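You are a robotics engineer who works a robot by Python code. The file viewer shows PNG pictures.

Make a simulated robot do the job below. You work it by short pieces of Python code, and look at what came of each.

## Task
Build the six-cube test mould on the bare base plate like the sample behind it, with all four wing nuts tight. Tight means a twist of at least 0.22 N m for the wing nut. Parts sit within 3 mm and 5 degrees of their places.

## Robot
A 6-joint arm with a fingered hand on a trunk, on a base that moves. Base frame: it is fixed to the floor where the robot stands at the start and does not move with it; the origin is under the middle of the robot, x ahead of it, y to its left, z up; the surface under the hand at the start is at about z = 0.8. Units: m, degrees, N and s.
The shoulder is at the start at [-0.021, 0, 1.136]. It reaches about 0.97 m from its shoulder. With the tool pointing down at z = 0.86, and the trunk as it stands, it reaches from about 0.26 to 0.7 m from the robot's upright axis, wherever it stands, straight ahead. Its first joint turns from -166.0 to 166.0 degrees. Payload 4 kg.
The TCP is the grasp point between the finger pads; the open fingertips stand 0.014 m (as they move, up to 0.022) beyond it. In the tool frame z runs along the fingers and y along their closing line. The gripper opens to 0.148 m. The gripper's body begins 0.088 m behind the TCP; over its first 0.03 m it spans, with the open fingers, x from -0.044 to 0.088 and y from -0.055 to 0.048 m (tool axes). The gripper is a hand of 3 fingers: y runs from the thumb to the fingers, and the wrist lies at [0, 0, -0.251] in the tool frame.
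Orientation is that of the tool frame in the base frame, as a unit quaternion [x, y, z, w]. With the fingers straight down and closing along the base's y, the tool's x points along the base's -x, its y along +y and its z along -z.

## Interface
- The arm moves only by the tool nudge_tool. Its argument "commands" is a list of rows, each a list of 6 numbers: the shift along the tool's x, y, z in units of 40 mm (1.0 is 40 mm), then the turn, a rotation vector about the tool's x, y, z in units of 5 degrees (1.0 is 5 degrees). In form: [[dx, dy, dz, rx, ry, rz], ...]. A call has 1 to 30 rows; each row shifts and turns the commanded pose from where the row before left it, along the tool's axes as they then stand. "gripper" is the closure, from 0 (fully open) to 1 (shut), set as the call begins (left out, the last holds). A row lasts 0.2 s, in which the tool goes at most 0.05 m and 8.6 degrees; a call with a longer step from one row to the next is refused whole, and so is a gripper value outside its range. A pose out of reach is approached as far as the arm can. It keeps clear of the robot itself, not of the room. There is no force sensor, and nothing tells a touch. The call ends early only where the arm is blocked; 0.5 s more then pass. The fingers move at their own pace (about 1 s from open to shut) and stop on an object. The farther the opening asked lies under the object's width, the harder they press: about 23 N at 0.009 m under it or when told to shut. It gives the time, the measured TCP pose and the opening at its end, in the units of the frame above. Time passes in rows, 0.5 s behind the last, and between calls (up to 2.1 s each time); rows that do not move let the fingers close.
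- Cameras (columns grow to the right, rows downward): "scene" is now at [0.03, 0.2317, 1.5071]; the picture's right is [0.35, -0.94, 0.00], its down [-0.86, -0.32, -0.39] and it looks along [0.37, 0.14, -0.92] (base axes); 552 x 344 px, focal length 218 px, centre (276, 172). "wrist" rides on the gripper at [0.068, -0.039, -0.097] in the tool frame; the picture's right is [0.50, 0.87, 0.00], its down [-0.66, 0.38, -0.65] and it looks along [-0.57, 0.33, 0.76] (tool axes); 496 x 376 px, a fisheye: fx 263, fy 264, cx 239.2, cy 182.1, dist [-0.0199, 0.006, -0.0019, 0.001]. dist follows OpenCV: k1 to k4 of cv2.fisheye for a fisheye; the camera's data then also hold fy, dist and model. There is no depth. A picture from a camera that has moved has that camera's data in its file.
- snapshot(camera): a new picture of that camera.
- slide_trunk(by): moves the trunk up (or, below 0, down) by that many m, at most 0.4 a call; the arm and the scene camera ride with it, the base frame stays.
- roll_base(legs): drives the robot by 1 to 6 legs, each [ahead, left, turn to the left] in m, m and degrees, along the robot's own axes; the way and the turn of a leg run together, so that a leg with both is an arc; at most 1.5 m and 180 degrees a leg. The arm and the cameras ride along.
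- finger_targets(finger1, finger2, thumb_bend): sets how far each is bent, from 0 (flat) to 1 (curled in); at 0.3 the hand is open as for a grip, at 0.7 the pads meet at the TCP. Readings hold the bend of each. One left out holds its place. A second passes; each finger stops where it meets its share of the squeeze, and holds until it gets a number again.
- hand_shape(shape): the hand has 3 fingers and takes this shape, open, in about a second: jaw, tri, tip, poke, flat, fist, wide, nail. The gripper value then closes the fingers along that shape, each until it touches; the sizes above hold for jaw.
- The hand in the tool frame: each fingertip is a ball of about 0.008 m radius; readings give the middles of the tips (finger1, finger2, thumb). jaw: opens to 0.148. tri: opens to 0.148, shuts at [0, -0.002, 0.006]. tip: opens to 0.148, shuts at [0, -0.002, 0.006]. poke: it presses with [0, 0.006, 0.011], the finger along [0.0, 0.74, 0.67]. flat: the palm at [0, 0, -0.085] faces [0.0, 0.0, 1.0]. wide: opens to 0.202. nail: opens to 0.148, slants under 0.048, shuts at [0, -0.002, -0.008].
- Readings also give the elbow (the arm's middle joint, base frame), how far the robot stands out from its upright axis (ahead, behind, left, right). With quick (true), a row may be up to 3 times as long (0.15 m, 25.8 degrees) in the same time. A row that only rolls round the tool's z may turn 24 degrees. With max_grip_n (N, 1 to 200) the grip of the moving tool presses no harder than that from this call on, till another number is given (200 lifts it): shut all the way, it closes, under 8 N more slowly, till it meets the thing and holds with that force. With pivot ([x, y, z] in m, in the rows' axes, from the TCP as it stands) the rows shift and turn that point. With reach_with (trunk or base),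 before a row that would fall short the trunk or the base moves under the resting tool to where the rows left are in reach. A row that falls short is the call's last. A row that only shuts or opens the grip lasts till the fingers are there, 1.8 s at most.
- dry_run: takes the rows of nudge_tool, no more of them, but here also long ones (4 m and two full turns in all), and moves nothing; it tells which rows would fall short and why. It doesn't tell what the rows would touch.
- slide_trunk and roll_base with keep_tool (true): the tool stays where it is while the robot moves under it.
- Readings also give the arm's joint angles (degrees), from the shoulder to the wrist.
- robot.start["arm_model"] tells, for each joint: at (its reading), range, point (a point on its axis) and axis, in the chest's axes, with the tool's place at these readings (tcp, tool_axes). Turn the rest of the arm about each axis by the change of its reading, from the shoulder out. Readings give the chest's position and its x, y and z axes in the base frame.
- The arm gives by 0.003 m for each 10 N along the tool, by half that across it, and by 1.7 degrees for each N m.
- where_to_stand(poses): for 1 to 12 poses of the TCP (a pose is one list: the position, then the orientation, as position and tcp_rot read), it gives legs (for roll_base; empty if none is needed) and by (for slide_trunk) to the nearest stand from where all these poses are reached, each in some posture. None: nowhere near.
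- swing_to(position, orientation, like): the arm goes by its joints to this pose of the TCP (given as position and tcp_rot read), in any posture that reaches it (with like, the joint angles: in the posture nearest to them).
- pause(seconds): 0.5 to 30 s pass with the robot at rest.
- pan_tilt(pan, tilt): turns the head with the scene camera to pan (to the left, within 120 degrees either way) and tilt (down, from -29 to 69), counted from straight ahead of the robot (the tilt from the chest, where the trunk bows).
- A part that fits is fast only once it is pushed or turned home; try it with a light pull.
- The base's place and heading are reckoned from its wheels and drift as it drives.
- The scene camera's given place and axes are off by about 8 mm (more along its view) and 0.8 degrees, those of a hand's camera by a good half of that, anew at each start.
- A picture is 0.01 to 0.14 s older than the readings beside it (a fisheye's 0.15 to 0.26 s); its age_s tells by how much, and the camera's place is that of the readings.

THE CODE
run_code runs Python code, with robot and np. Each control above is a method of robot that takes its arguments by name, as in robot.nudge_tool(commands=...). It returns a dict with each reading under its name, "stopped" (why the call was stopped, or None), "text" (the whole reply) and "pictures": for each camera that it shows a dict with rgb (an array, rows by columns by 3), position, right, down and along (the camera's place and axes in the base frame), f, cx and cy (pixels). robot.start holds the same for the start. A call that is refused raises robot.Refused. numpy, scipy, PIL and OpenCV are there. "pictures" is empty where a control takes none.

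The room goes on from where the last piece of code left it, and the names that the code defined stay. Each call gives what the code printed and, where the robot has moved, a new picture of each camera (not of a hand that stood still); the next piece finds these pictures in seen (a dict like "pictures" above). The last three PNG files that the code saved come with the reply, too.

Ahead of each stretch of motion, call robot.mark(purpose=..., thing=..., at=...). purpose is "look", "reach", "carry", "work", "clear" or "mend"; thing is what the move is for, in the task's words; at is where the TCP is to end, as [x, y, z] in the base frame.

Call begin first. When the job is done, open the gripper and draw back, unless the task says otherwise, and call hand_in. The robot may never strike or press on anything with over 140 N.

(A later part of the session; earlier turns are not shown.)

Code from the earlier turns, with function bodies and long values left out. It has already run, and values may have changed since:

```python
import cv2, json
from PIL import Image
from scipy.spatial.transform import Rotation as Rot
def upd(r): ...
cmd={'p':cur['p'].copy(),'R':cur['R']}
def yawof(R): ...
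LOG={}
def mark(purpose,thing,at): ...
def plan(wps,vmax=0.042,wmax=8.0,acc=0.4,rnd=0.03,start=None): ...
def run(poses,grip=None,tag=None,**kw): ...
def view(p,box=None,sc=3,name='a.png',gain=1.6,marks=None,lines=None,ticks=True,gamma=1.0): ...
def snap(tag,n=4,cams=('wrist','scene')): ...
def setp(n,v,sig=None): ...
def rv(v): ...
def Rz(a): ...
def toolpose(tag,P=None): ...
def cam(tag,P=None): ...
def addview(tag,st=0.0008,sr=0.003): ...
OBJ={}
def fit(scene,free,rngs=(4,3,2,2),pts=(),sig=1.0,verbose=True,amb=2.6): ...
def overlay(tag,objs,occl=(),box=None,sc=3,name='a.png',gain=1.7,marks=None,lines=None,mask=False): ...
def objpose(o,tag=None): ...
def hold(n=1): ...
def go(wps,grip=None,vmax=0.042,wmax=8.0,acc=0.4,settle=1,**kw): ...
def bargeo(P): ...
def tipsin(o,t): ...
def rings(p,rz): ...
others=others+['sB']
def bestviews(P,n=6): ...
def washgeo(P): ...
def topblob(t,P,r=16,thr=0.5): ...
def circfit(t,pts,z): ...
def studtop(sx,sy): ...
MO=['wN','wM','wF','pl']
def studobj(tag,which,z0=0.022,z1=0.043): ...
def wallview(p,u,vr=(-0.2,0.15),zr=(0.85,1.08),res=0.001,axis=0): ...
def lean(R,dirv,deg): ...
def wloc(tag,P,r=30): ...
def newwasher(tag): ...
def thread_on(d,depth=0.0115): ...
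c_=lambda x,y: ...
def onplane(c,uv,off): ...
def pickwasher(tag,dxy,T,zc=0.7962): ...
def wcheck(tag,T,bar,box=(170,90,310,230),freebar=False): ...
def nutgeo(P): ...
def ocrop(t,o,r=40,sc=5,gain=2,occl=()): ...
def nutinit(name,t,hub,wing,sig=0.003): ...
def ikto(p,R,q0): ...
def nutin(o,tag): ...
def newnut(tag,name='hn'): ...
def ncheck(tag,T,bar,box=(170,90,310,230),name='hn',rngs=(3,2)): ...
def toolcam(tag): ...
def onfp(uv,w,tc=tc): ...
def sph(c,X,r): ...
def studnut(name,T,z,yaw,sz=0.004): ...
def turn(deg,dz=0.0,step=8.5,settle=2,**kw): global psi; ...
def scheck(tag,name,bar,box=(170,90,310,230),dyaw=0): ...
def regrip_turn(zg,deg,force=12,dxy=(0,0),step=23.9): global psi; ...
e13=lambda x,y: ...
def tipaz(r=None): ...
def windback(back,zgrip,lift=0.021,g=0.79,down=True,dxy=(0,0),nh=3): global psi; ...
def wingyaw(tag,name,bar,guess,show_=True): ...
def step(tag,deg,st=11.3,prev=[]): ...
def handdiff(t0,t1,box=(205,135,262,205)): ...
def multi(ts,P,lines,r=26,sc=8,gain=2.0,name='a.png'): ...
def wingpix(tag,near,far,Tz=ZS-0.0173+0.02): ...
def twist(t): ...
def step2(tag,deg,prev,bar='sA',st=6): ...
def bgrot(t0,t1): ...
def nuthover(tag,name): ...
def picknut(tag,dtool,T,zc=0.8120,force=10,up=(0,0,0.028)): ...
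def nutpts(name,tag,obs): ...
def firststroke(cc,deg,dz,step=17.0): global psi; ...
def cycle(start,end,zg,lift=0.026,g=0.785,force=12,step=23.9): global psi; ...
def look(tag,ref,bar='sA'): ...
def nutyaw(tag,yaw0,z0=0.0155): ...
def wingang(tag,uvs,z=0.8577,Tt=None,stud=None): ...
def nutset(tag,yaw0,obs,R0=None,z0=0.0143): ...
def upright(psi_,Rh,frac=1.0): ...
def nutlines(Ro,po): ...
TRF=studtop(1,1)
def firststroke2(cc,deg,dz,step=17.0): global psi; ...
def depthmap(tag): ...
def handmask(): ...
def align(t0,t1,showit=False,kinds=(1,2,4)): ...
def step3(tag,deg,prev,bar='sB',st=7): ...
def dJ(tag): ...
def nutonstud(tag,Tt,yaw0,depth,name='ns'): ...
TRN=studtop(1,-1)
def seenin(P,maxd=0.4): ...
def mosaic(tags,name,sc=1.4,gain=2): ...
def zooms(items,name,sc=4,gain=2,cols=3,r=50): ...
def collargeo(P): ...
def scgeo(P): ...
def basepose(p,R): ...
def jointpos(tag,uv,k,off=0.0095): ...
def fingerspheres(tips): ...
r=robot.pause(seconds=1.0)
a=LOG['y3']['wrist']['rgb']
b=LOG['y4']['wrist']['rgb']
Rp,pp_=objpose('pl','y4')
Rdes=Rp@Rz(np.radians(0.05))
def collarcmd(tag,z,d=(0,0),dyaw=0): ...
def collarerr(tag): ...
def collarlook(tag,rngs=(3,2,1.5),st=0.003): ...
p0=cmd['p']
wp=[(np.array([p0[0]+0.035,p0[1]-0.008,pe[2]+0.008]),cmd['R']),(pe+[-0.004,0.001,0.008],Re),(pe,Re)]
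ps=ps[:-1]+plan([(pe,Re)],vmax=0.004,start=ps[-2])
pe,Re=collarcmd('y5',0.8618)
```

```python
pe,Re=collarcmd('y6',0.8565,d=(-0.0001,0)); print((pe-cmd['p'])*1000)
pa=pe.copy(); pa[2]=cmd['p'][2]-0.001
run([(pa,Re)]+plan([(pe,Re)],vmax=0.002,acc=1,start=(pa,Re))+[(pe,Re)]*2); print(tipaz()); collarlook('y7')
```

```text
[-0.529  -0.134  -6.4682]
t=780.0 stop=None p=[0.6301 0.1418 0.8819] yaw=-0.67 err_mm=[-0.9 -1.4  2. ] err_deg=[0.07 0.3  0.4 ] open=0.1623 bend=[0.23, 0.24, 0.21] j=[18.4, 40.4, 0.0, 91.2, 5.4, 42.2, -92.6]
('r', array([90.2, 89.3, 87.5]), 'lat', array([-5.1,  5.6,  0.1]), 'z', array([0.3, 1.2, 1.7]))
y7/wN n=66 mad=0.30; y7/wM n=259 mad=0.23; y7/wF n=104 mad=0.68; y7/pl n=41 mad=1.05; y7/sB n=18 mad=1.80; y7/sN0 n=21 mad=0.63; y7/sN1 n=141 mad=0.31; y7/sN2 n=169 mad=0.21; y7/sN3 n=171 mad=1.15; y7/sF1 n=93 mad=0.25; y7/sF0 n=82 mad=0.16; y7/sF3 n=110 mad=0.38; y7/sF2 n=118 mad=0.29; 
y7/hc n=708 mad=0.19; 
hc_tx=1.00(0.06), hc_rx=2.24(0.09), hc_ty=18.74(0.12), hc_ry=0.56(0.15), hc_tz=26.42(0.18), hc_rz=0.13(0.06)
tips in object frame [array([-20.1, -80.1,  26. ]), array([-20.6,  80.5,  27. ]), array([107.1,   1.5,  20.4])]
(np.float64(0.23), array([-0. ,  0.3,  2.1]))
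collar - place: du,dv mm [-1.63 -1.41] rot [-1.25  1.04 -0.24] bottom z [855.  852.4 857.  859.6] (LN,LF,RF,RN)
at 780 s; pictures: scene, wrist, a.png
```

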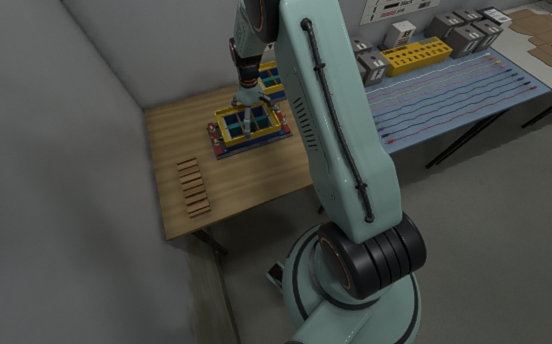

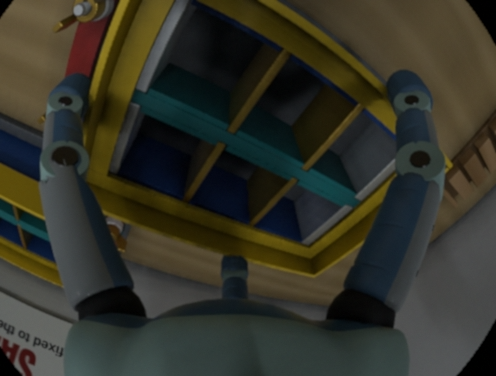

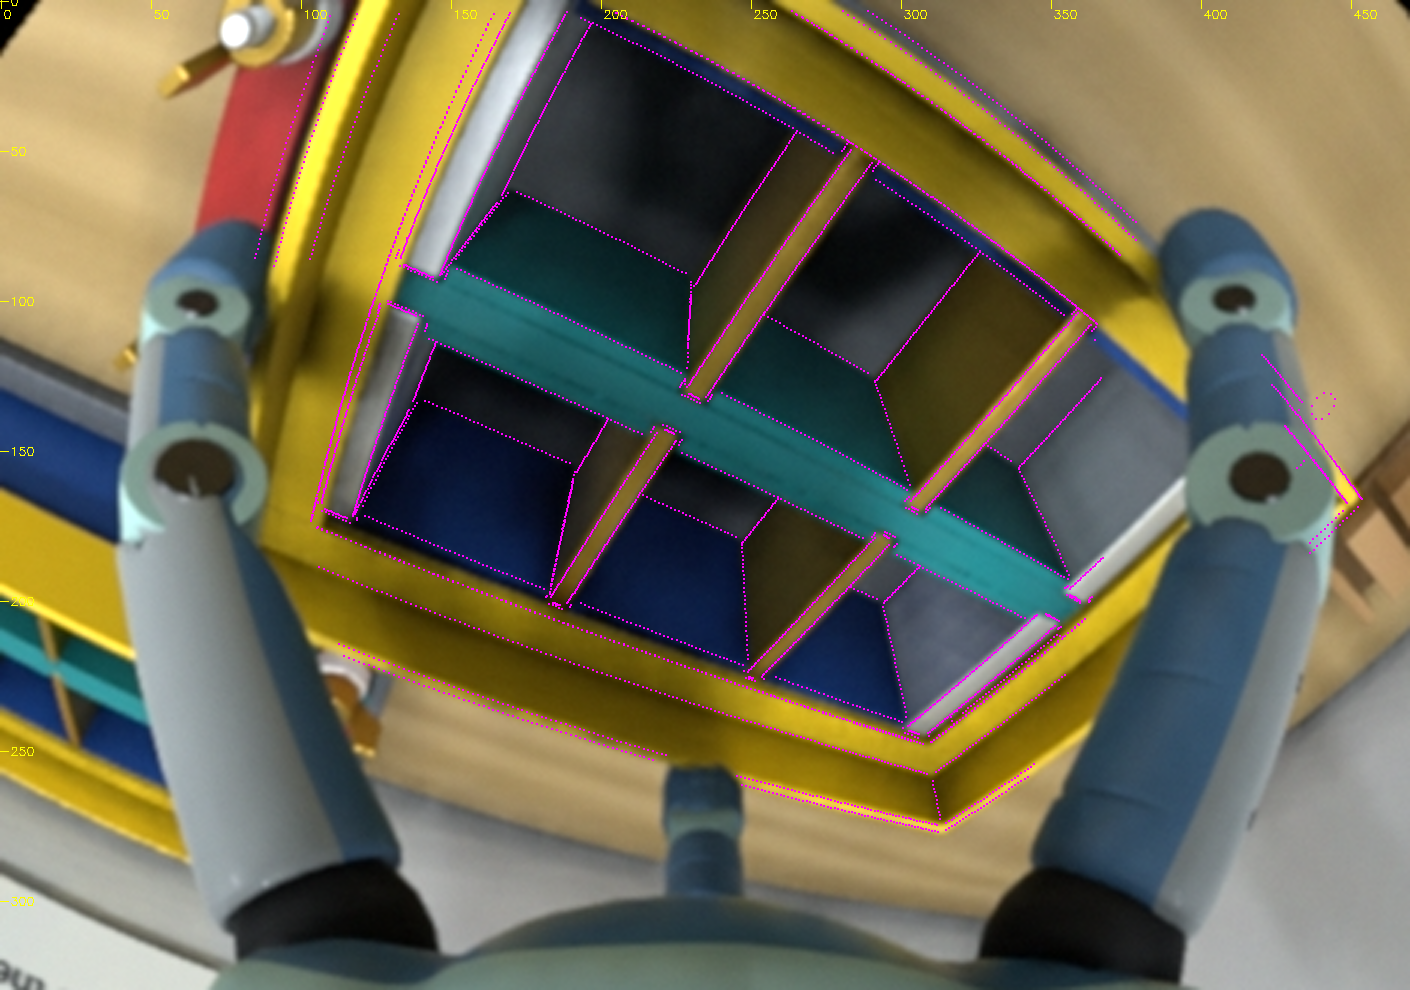

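```python
def seatfit(tags,z0=0.852):
    for k,x in zip('xyz',(pp_[0],pp_[1],z0)): setp('fc_t'+k,x,0.004); setp('fc_r'+k,0,0.03)
    OBJ['fc']=('collar',lambda P,tag:(rv([P['fc_r'+k] for k in 'xyz'])@Rdes,np.array([P['fc_t'+k] for k in 'xyz'])))
    fit({t:(['fc'],[]) for t in tags},['fc_'],rngs=(4,3,2),verbose=0)
    for i in range(2):
        fit({t:(MO+['sB','sA']+others[3:11],others+['fc']) for t in tags[-1:]},[tags[-1]+'_'],rngs=(3,2,1.5),verbose=i)
        fit({t:(['fc'],[]) for t in tags},['fc_'],rngs=(2,1.5),verbose=bool(i))
    Ro,po=objpose('fc',tags[-1]); e=Rot.from_matrix(Ro@Rdes.T).as_rotvec(degrees=True)
    cz=[(po+Ro@[sx*0.103,sy*0.074,0])[2] for sx,sy in((-1,-1),(-1,1),(1,1),(1,-1))]
    print('collar - place: du,dv mm',((po-pp_)[:2]*1000).round(2),'rot',e.round(2),'bottom z',np.round(np.array(cz)*1000,1),'(LN,LF,RF,RN)')
    overlay(tags[-1],MO+['sB','sA','fc']+others[3:11],occl=others,sc=3,gain=2,box=(0,0,470,330))
seatfit(['y7']); tipsin('fc','y7')
```

```text
y7/wN n=64 mad=0.55; y7/wM n=254 mad=0.34; y7/wF n=108 mad=0.56; y7/pl n=39 mad=0.53; y7/sB n=18 mad=1.78; y7/sA n=77 mad=0.53; y7/sN0 n=19 mad=0.52; y7/sN1 n=141 mad=0.38; y7/sN2 n=167 mad=0.19; y7/sN3 n=124 mad=0.35; y7/sF1 n=93 mad=0.16; y7/sF0 n=82 mad=0.14; y7/sF3 n=91 mad=0.72; y7/sF2 n=118 mad=0.25; 
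y7/fc n=829 mad=0.35; 
fc_tx=631.13(0.07), fc_rx=0.14(0.10), fc_ty=165.10(0.06), fc_ry=-0.09(0.15), fc_tz=852.04(0.17), fc_rz=-0.28(0.06)
collar - place: du,dv mm [-0.59  0.94] rot [ 0.14 -0.09 -0.28] bottom z [852.2 852.4 851.9 851.7] (LN,LF,RF,RN)
tips in object frame [array([-18.5, -80.2,  30.6]), array([-19.1,  80.4,  28.4]), array([108.8,   1.4,  25.7])]
at 780 s; pictures: a.png
```

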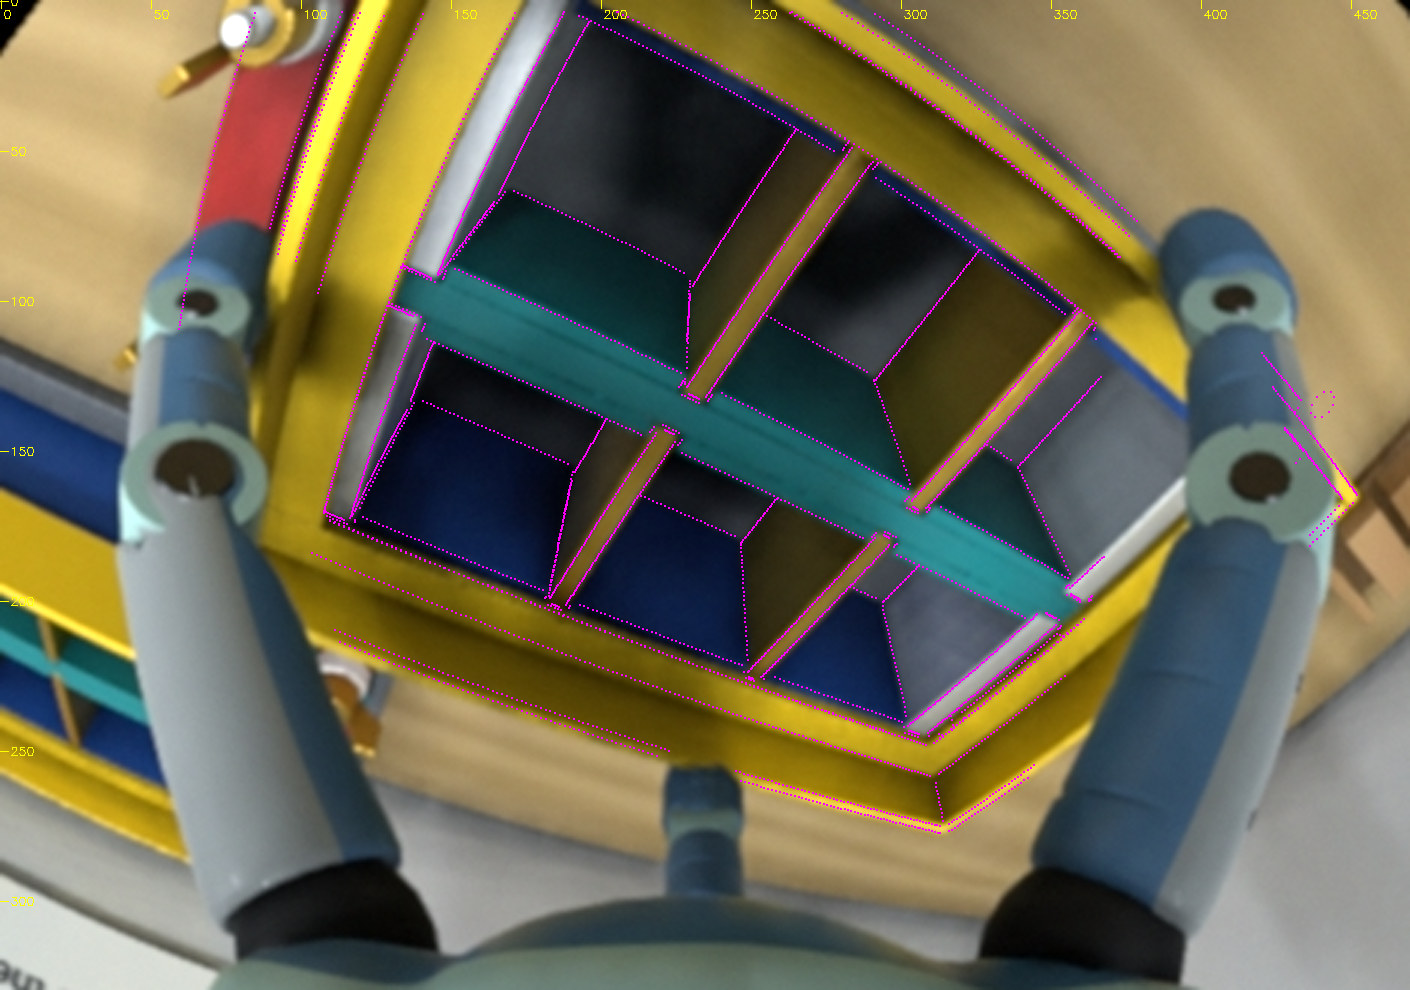

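```python
p0=cmd['p'].copy(); R=cmd['R']; pe=np.array([0.50,0.15,1.00])
mark('clear','collar',pe)
ps=hold(2)+plan([(p0+[0,0,0.045],R),(pe,R)],vmax=0.03,acc=0.3)
run(ps+[ps[-1]]*2,grip=0.0); print(tipaz())
snap('y8'); addview('y8',st=0.004,sr=0.01)
fit({'y8':(MO+['sB','sA'],others+['fc'])},['y8_'],rngs=(5,3,2),verbose=1)
seatfit(['y7','y8'])
view(cam('y8'),sc=3,gain=2,name='b.png',box=(0,0,470,330));
```

```text
t=783.8 stop=None p=[0.4984 0.1479 1.0003] yaw=-0.55 err_mm=[-1.6 -2.1  0.3] err_deg=[-0.42  0.01  0.51] open=0.2008 bend=[0.06, 0.05, 0.0] j=[17.7, 13.0, 0.0, 117.1, 4.7, 43.4, -91.4]
('r', array([107.8, 109.4, 109.2]), 'lat', array([0. , 0.9, 0.7]), 'z', array([-10.9, -11.6, -14. ]))
y8/wN n=148 mad=0.24; y8/wM n=163 mad=0.19; y8/wF n=97 mad=1.27; y8/pl n=169 mad=0.14; y8/sB n=53 mad=0.94; y8/sA n=74 mad=0.79; 
y8/wN n=145 mad=0.22; y8/wM n=161 mad=0.20; y8/wF n=96 mad=1.17; y8/pl n=170 mad=0.16; y8/sB n=51 mad=1.01; y8/sA n=74 mad=0.75; y8/sN0 n=56 mad=0.57; y8/sN1 n=59 mad=0.11; y8/sN2 n=66 mad=0.10; y8/sN3 n=43 mad=0.15; y8/sF1 n=41 mad=0.24; y8/sF0 n=44 mad=0.42; y8/sF3 n=42 mad=0.54; y8/sF2 n=49 mad=0.11; 
y7/fc n=834 mad=0.44; y8/fc n=764 mad=0.41; 
fc_tx=630.90(0.06), fc_rx=-0.05(0.08), fc_ty=165.21(0.05), fc_ry=0.17(0.08), fc_tz=852.13(0.10), fc_rz=-0.25(0.05)
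collar - place: du,dv mm [-0.82  1.05] rot [-0.05  0.17 -0.25] bottom z [852.3 851.8 852.  852.5] (LN,LF,RF,RN)
at 784 s; pictures: scene, wrist, a.png, b.png
```

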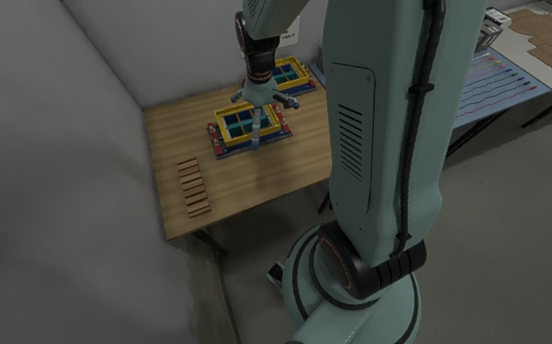

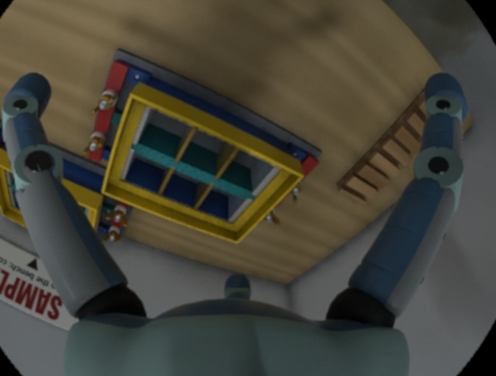

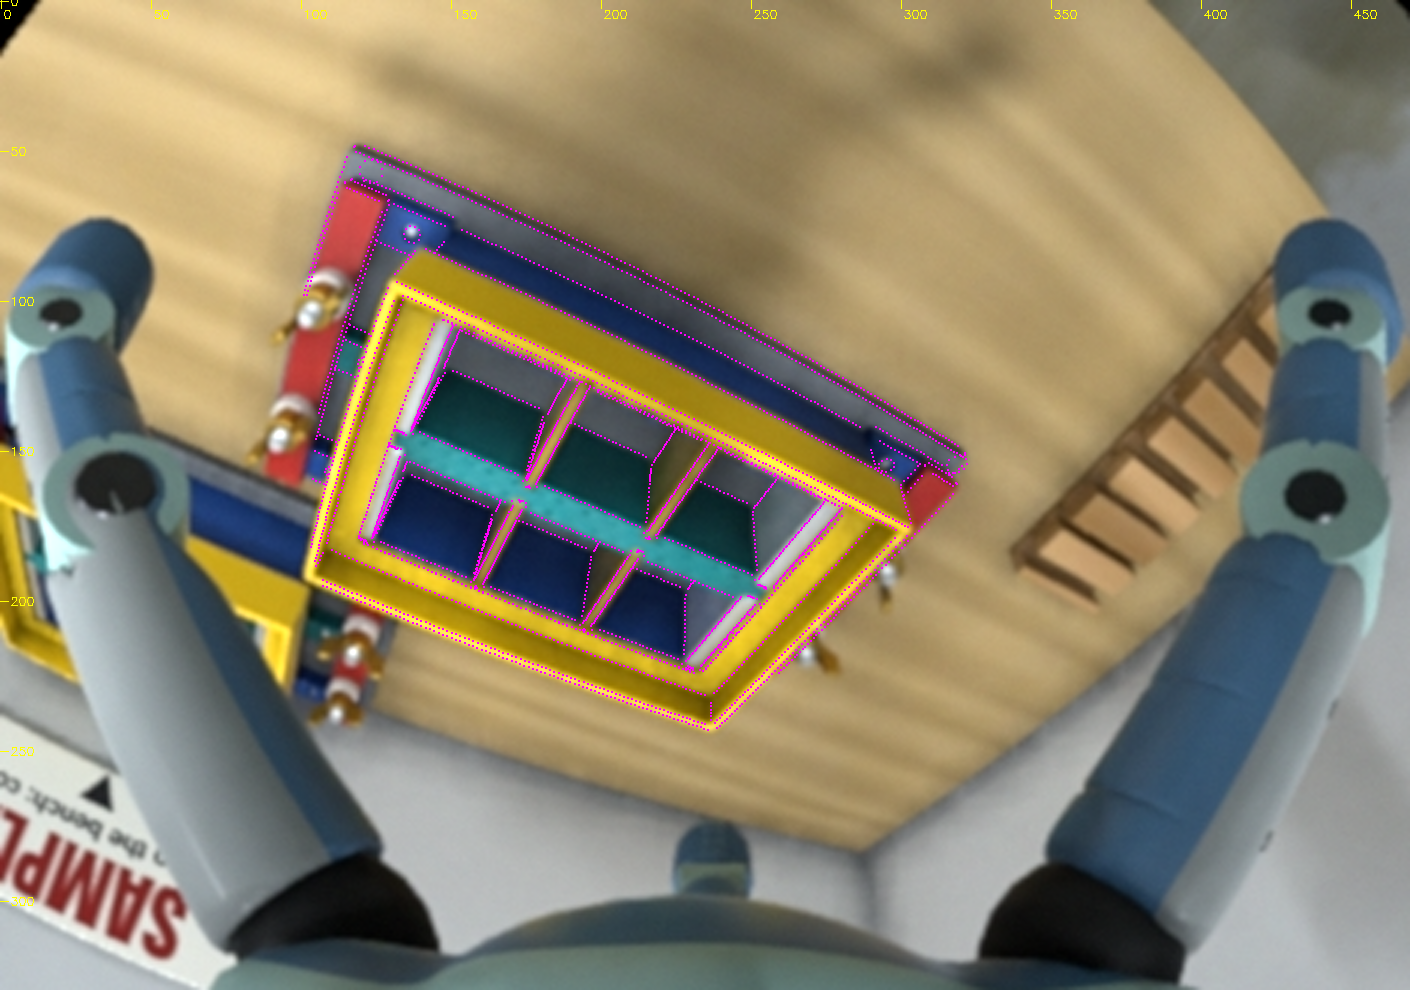

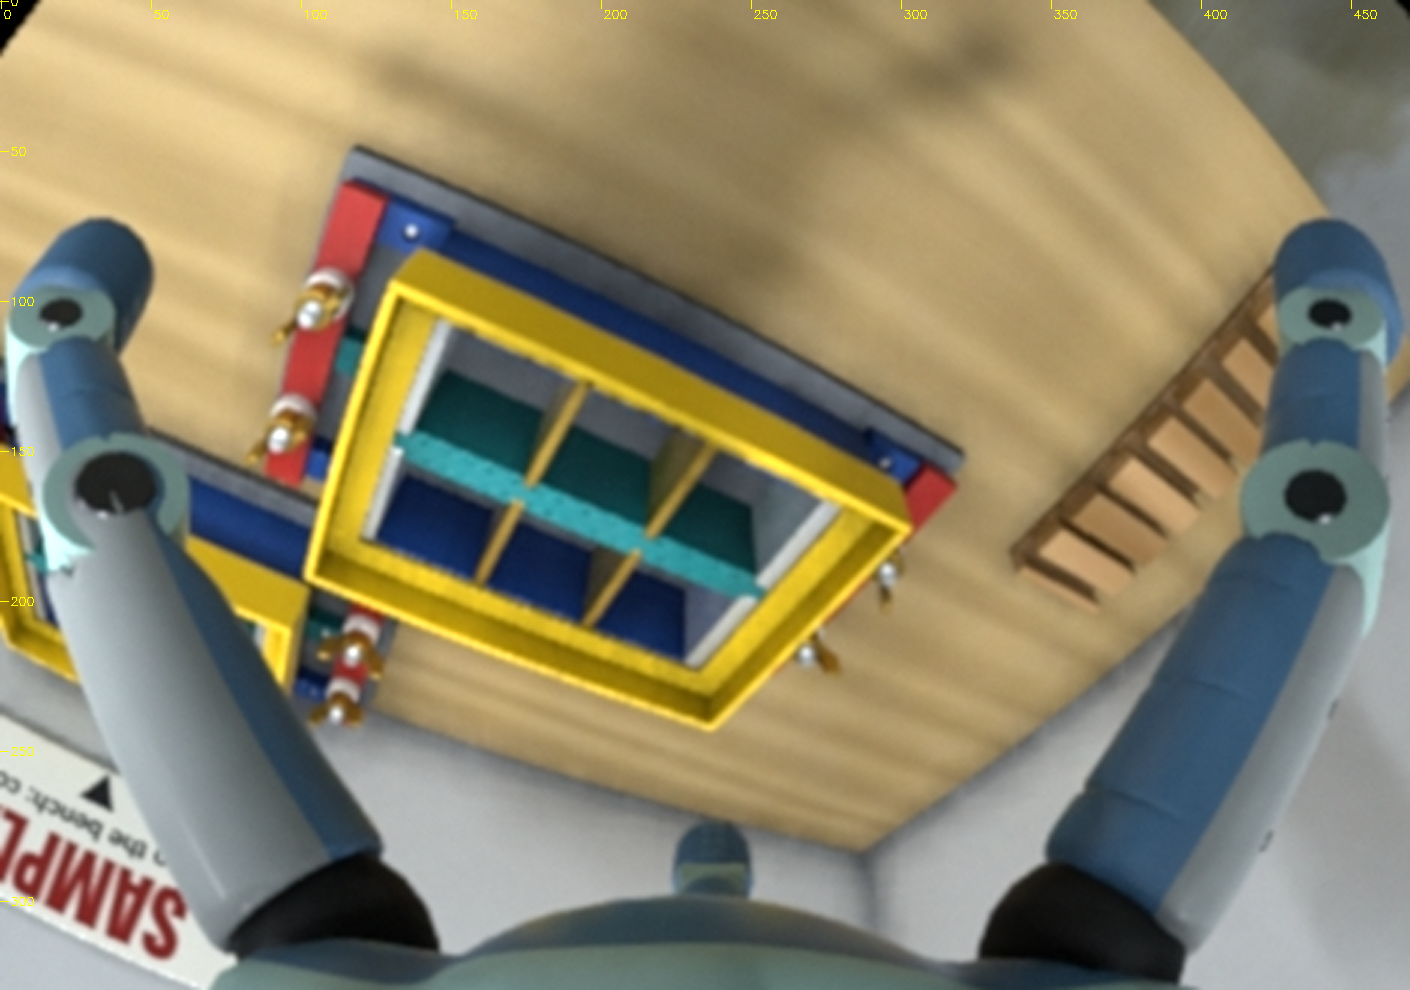

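```python
ims=[]
for t,Tt,y in (('y8',TRN,-39),('y8',TRF,-39),('y8',studtop(-1,1),-87),('y8',studtop(-1,-1),-147.5)):
    try:
        nutonstud(t,Tt,y,0.0175); ims.append(ocrop(t,'ns',r=22,sc=7,gain=2))
    except Exception as e: print('not fitted',e)
Image.fromarray(np.hstack(ims)).save('a.png')
view(LOG['y8']['scene'],box=(130,40,350,250),sc=5,gain=1.6,name='b.png')
view(LOG['o1']['scene'],box=(240,50,360,130),sc=8,gain=1.6,name='c.png');
```

```text
y8 yaw -38.9 [  0.3   0.  -17.3]
not fitted need at least one array to concatenate
y8 yaw -88.3 [  0.    0.  -17.5]
y8 yaw -152.8 [  0.    0.1 -17.4]
at 784 s; pictures: a.png, b.png, c.png
```

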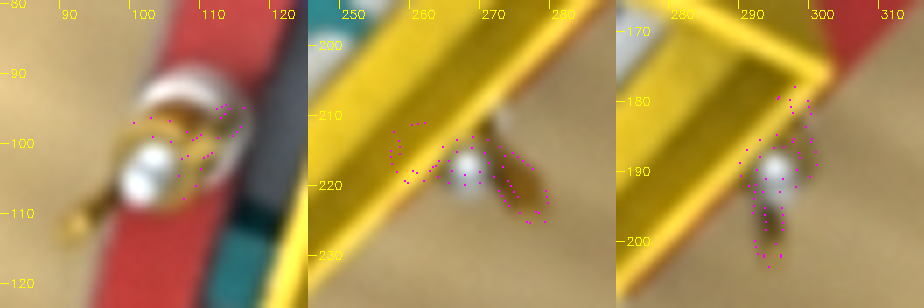

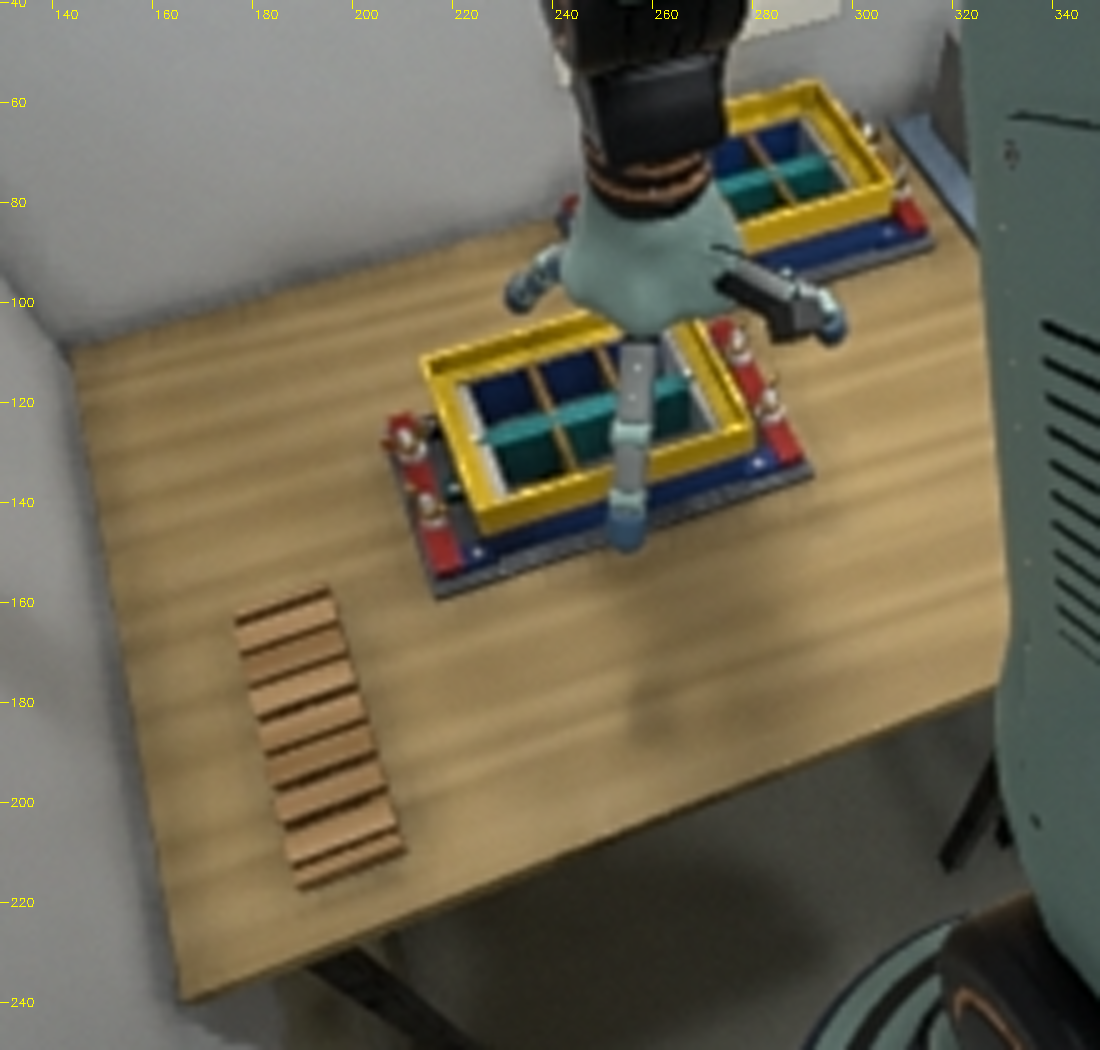

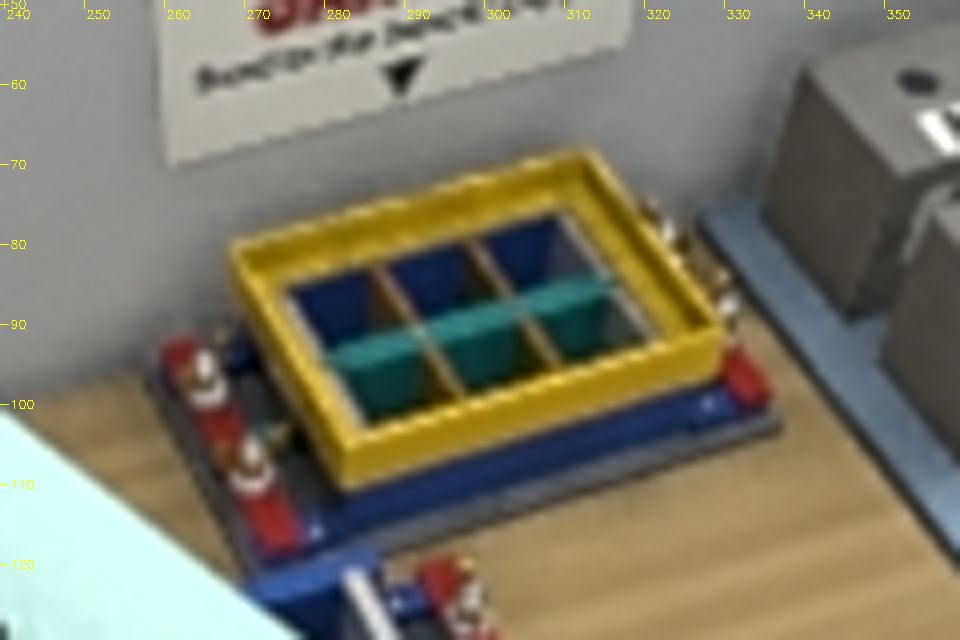

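```python
print('RF',wingang('y8',(84.5,153),stud=(93,146))[:2],'RN',wingang('y8',(92,112),stud=(102,104.5))[:2])
view(cam('y8'),box=(70,80,130,170),sc=9,gain=2,name='a.png');
```

```text
RF (np.float64(-32.5), np.float64(18.3)) RN (np.float64(-35.8), np.float64(16.6))
at 784 s; pictures: a.png
```

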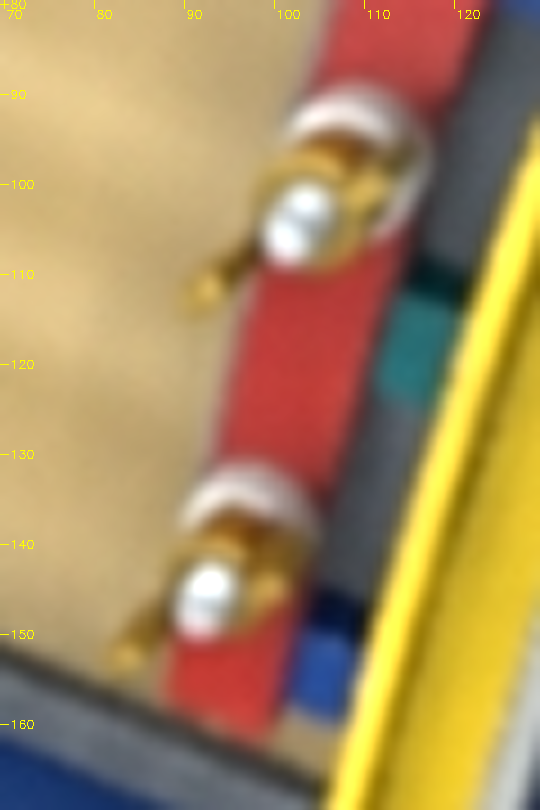

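Request:
hand_in()

```text
Handed in.
```

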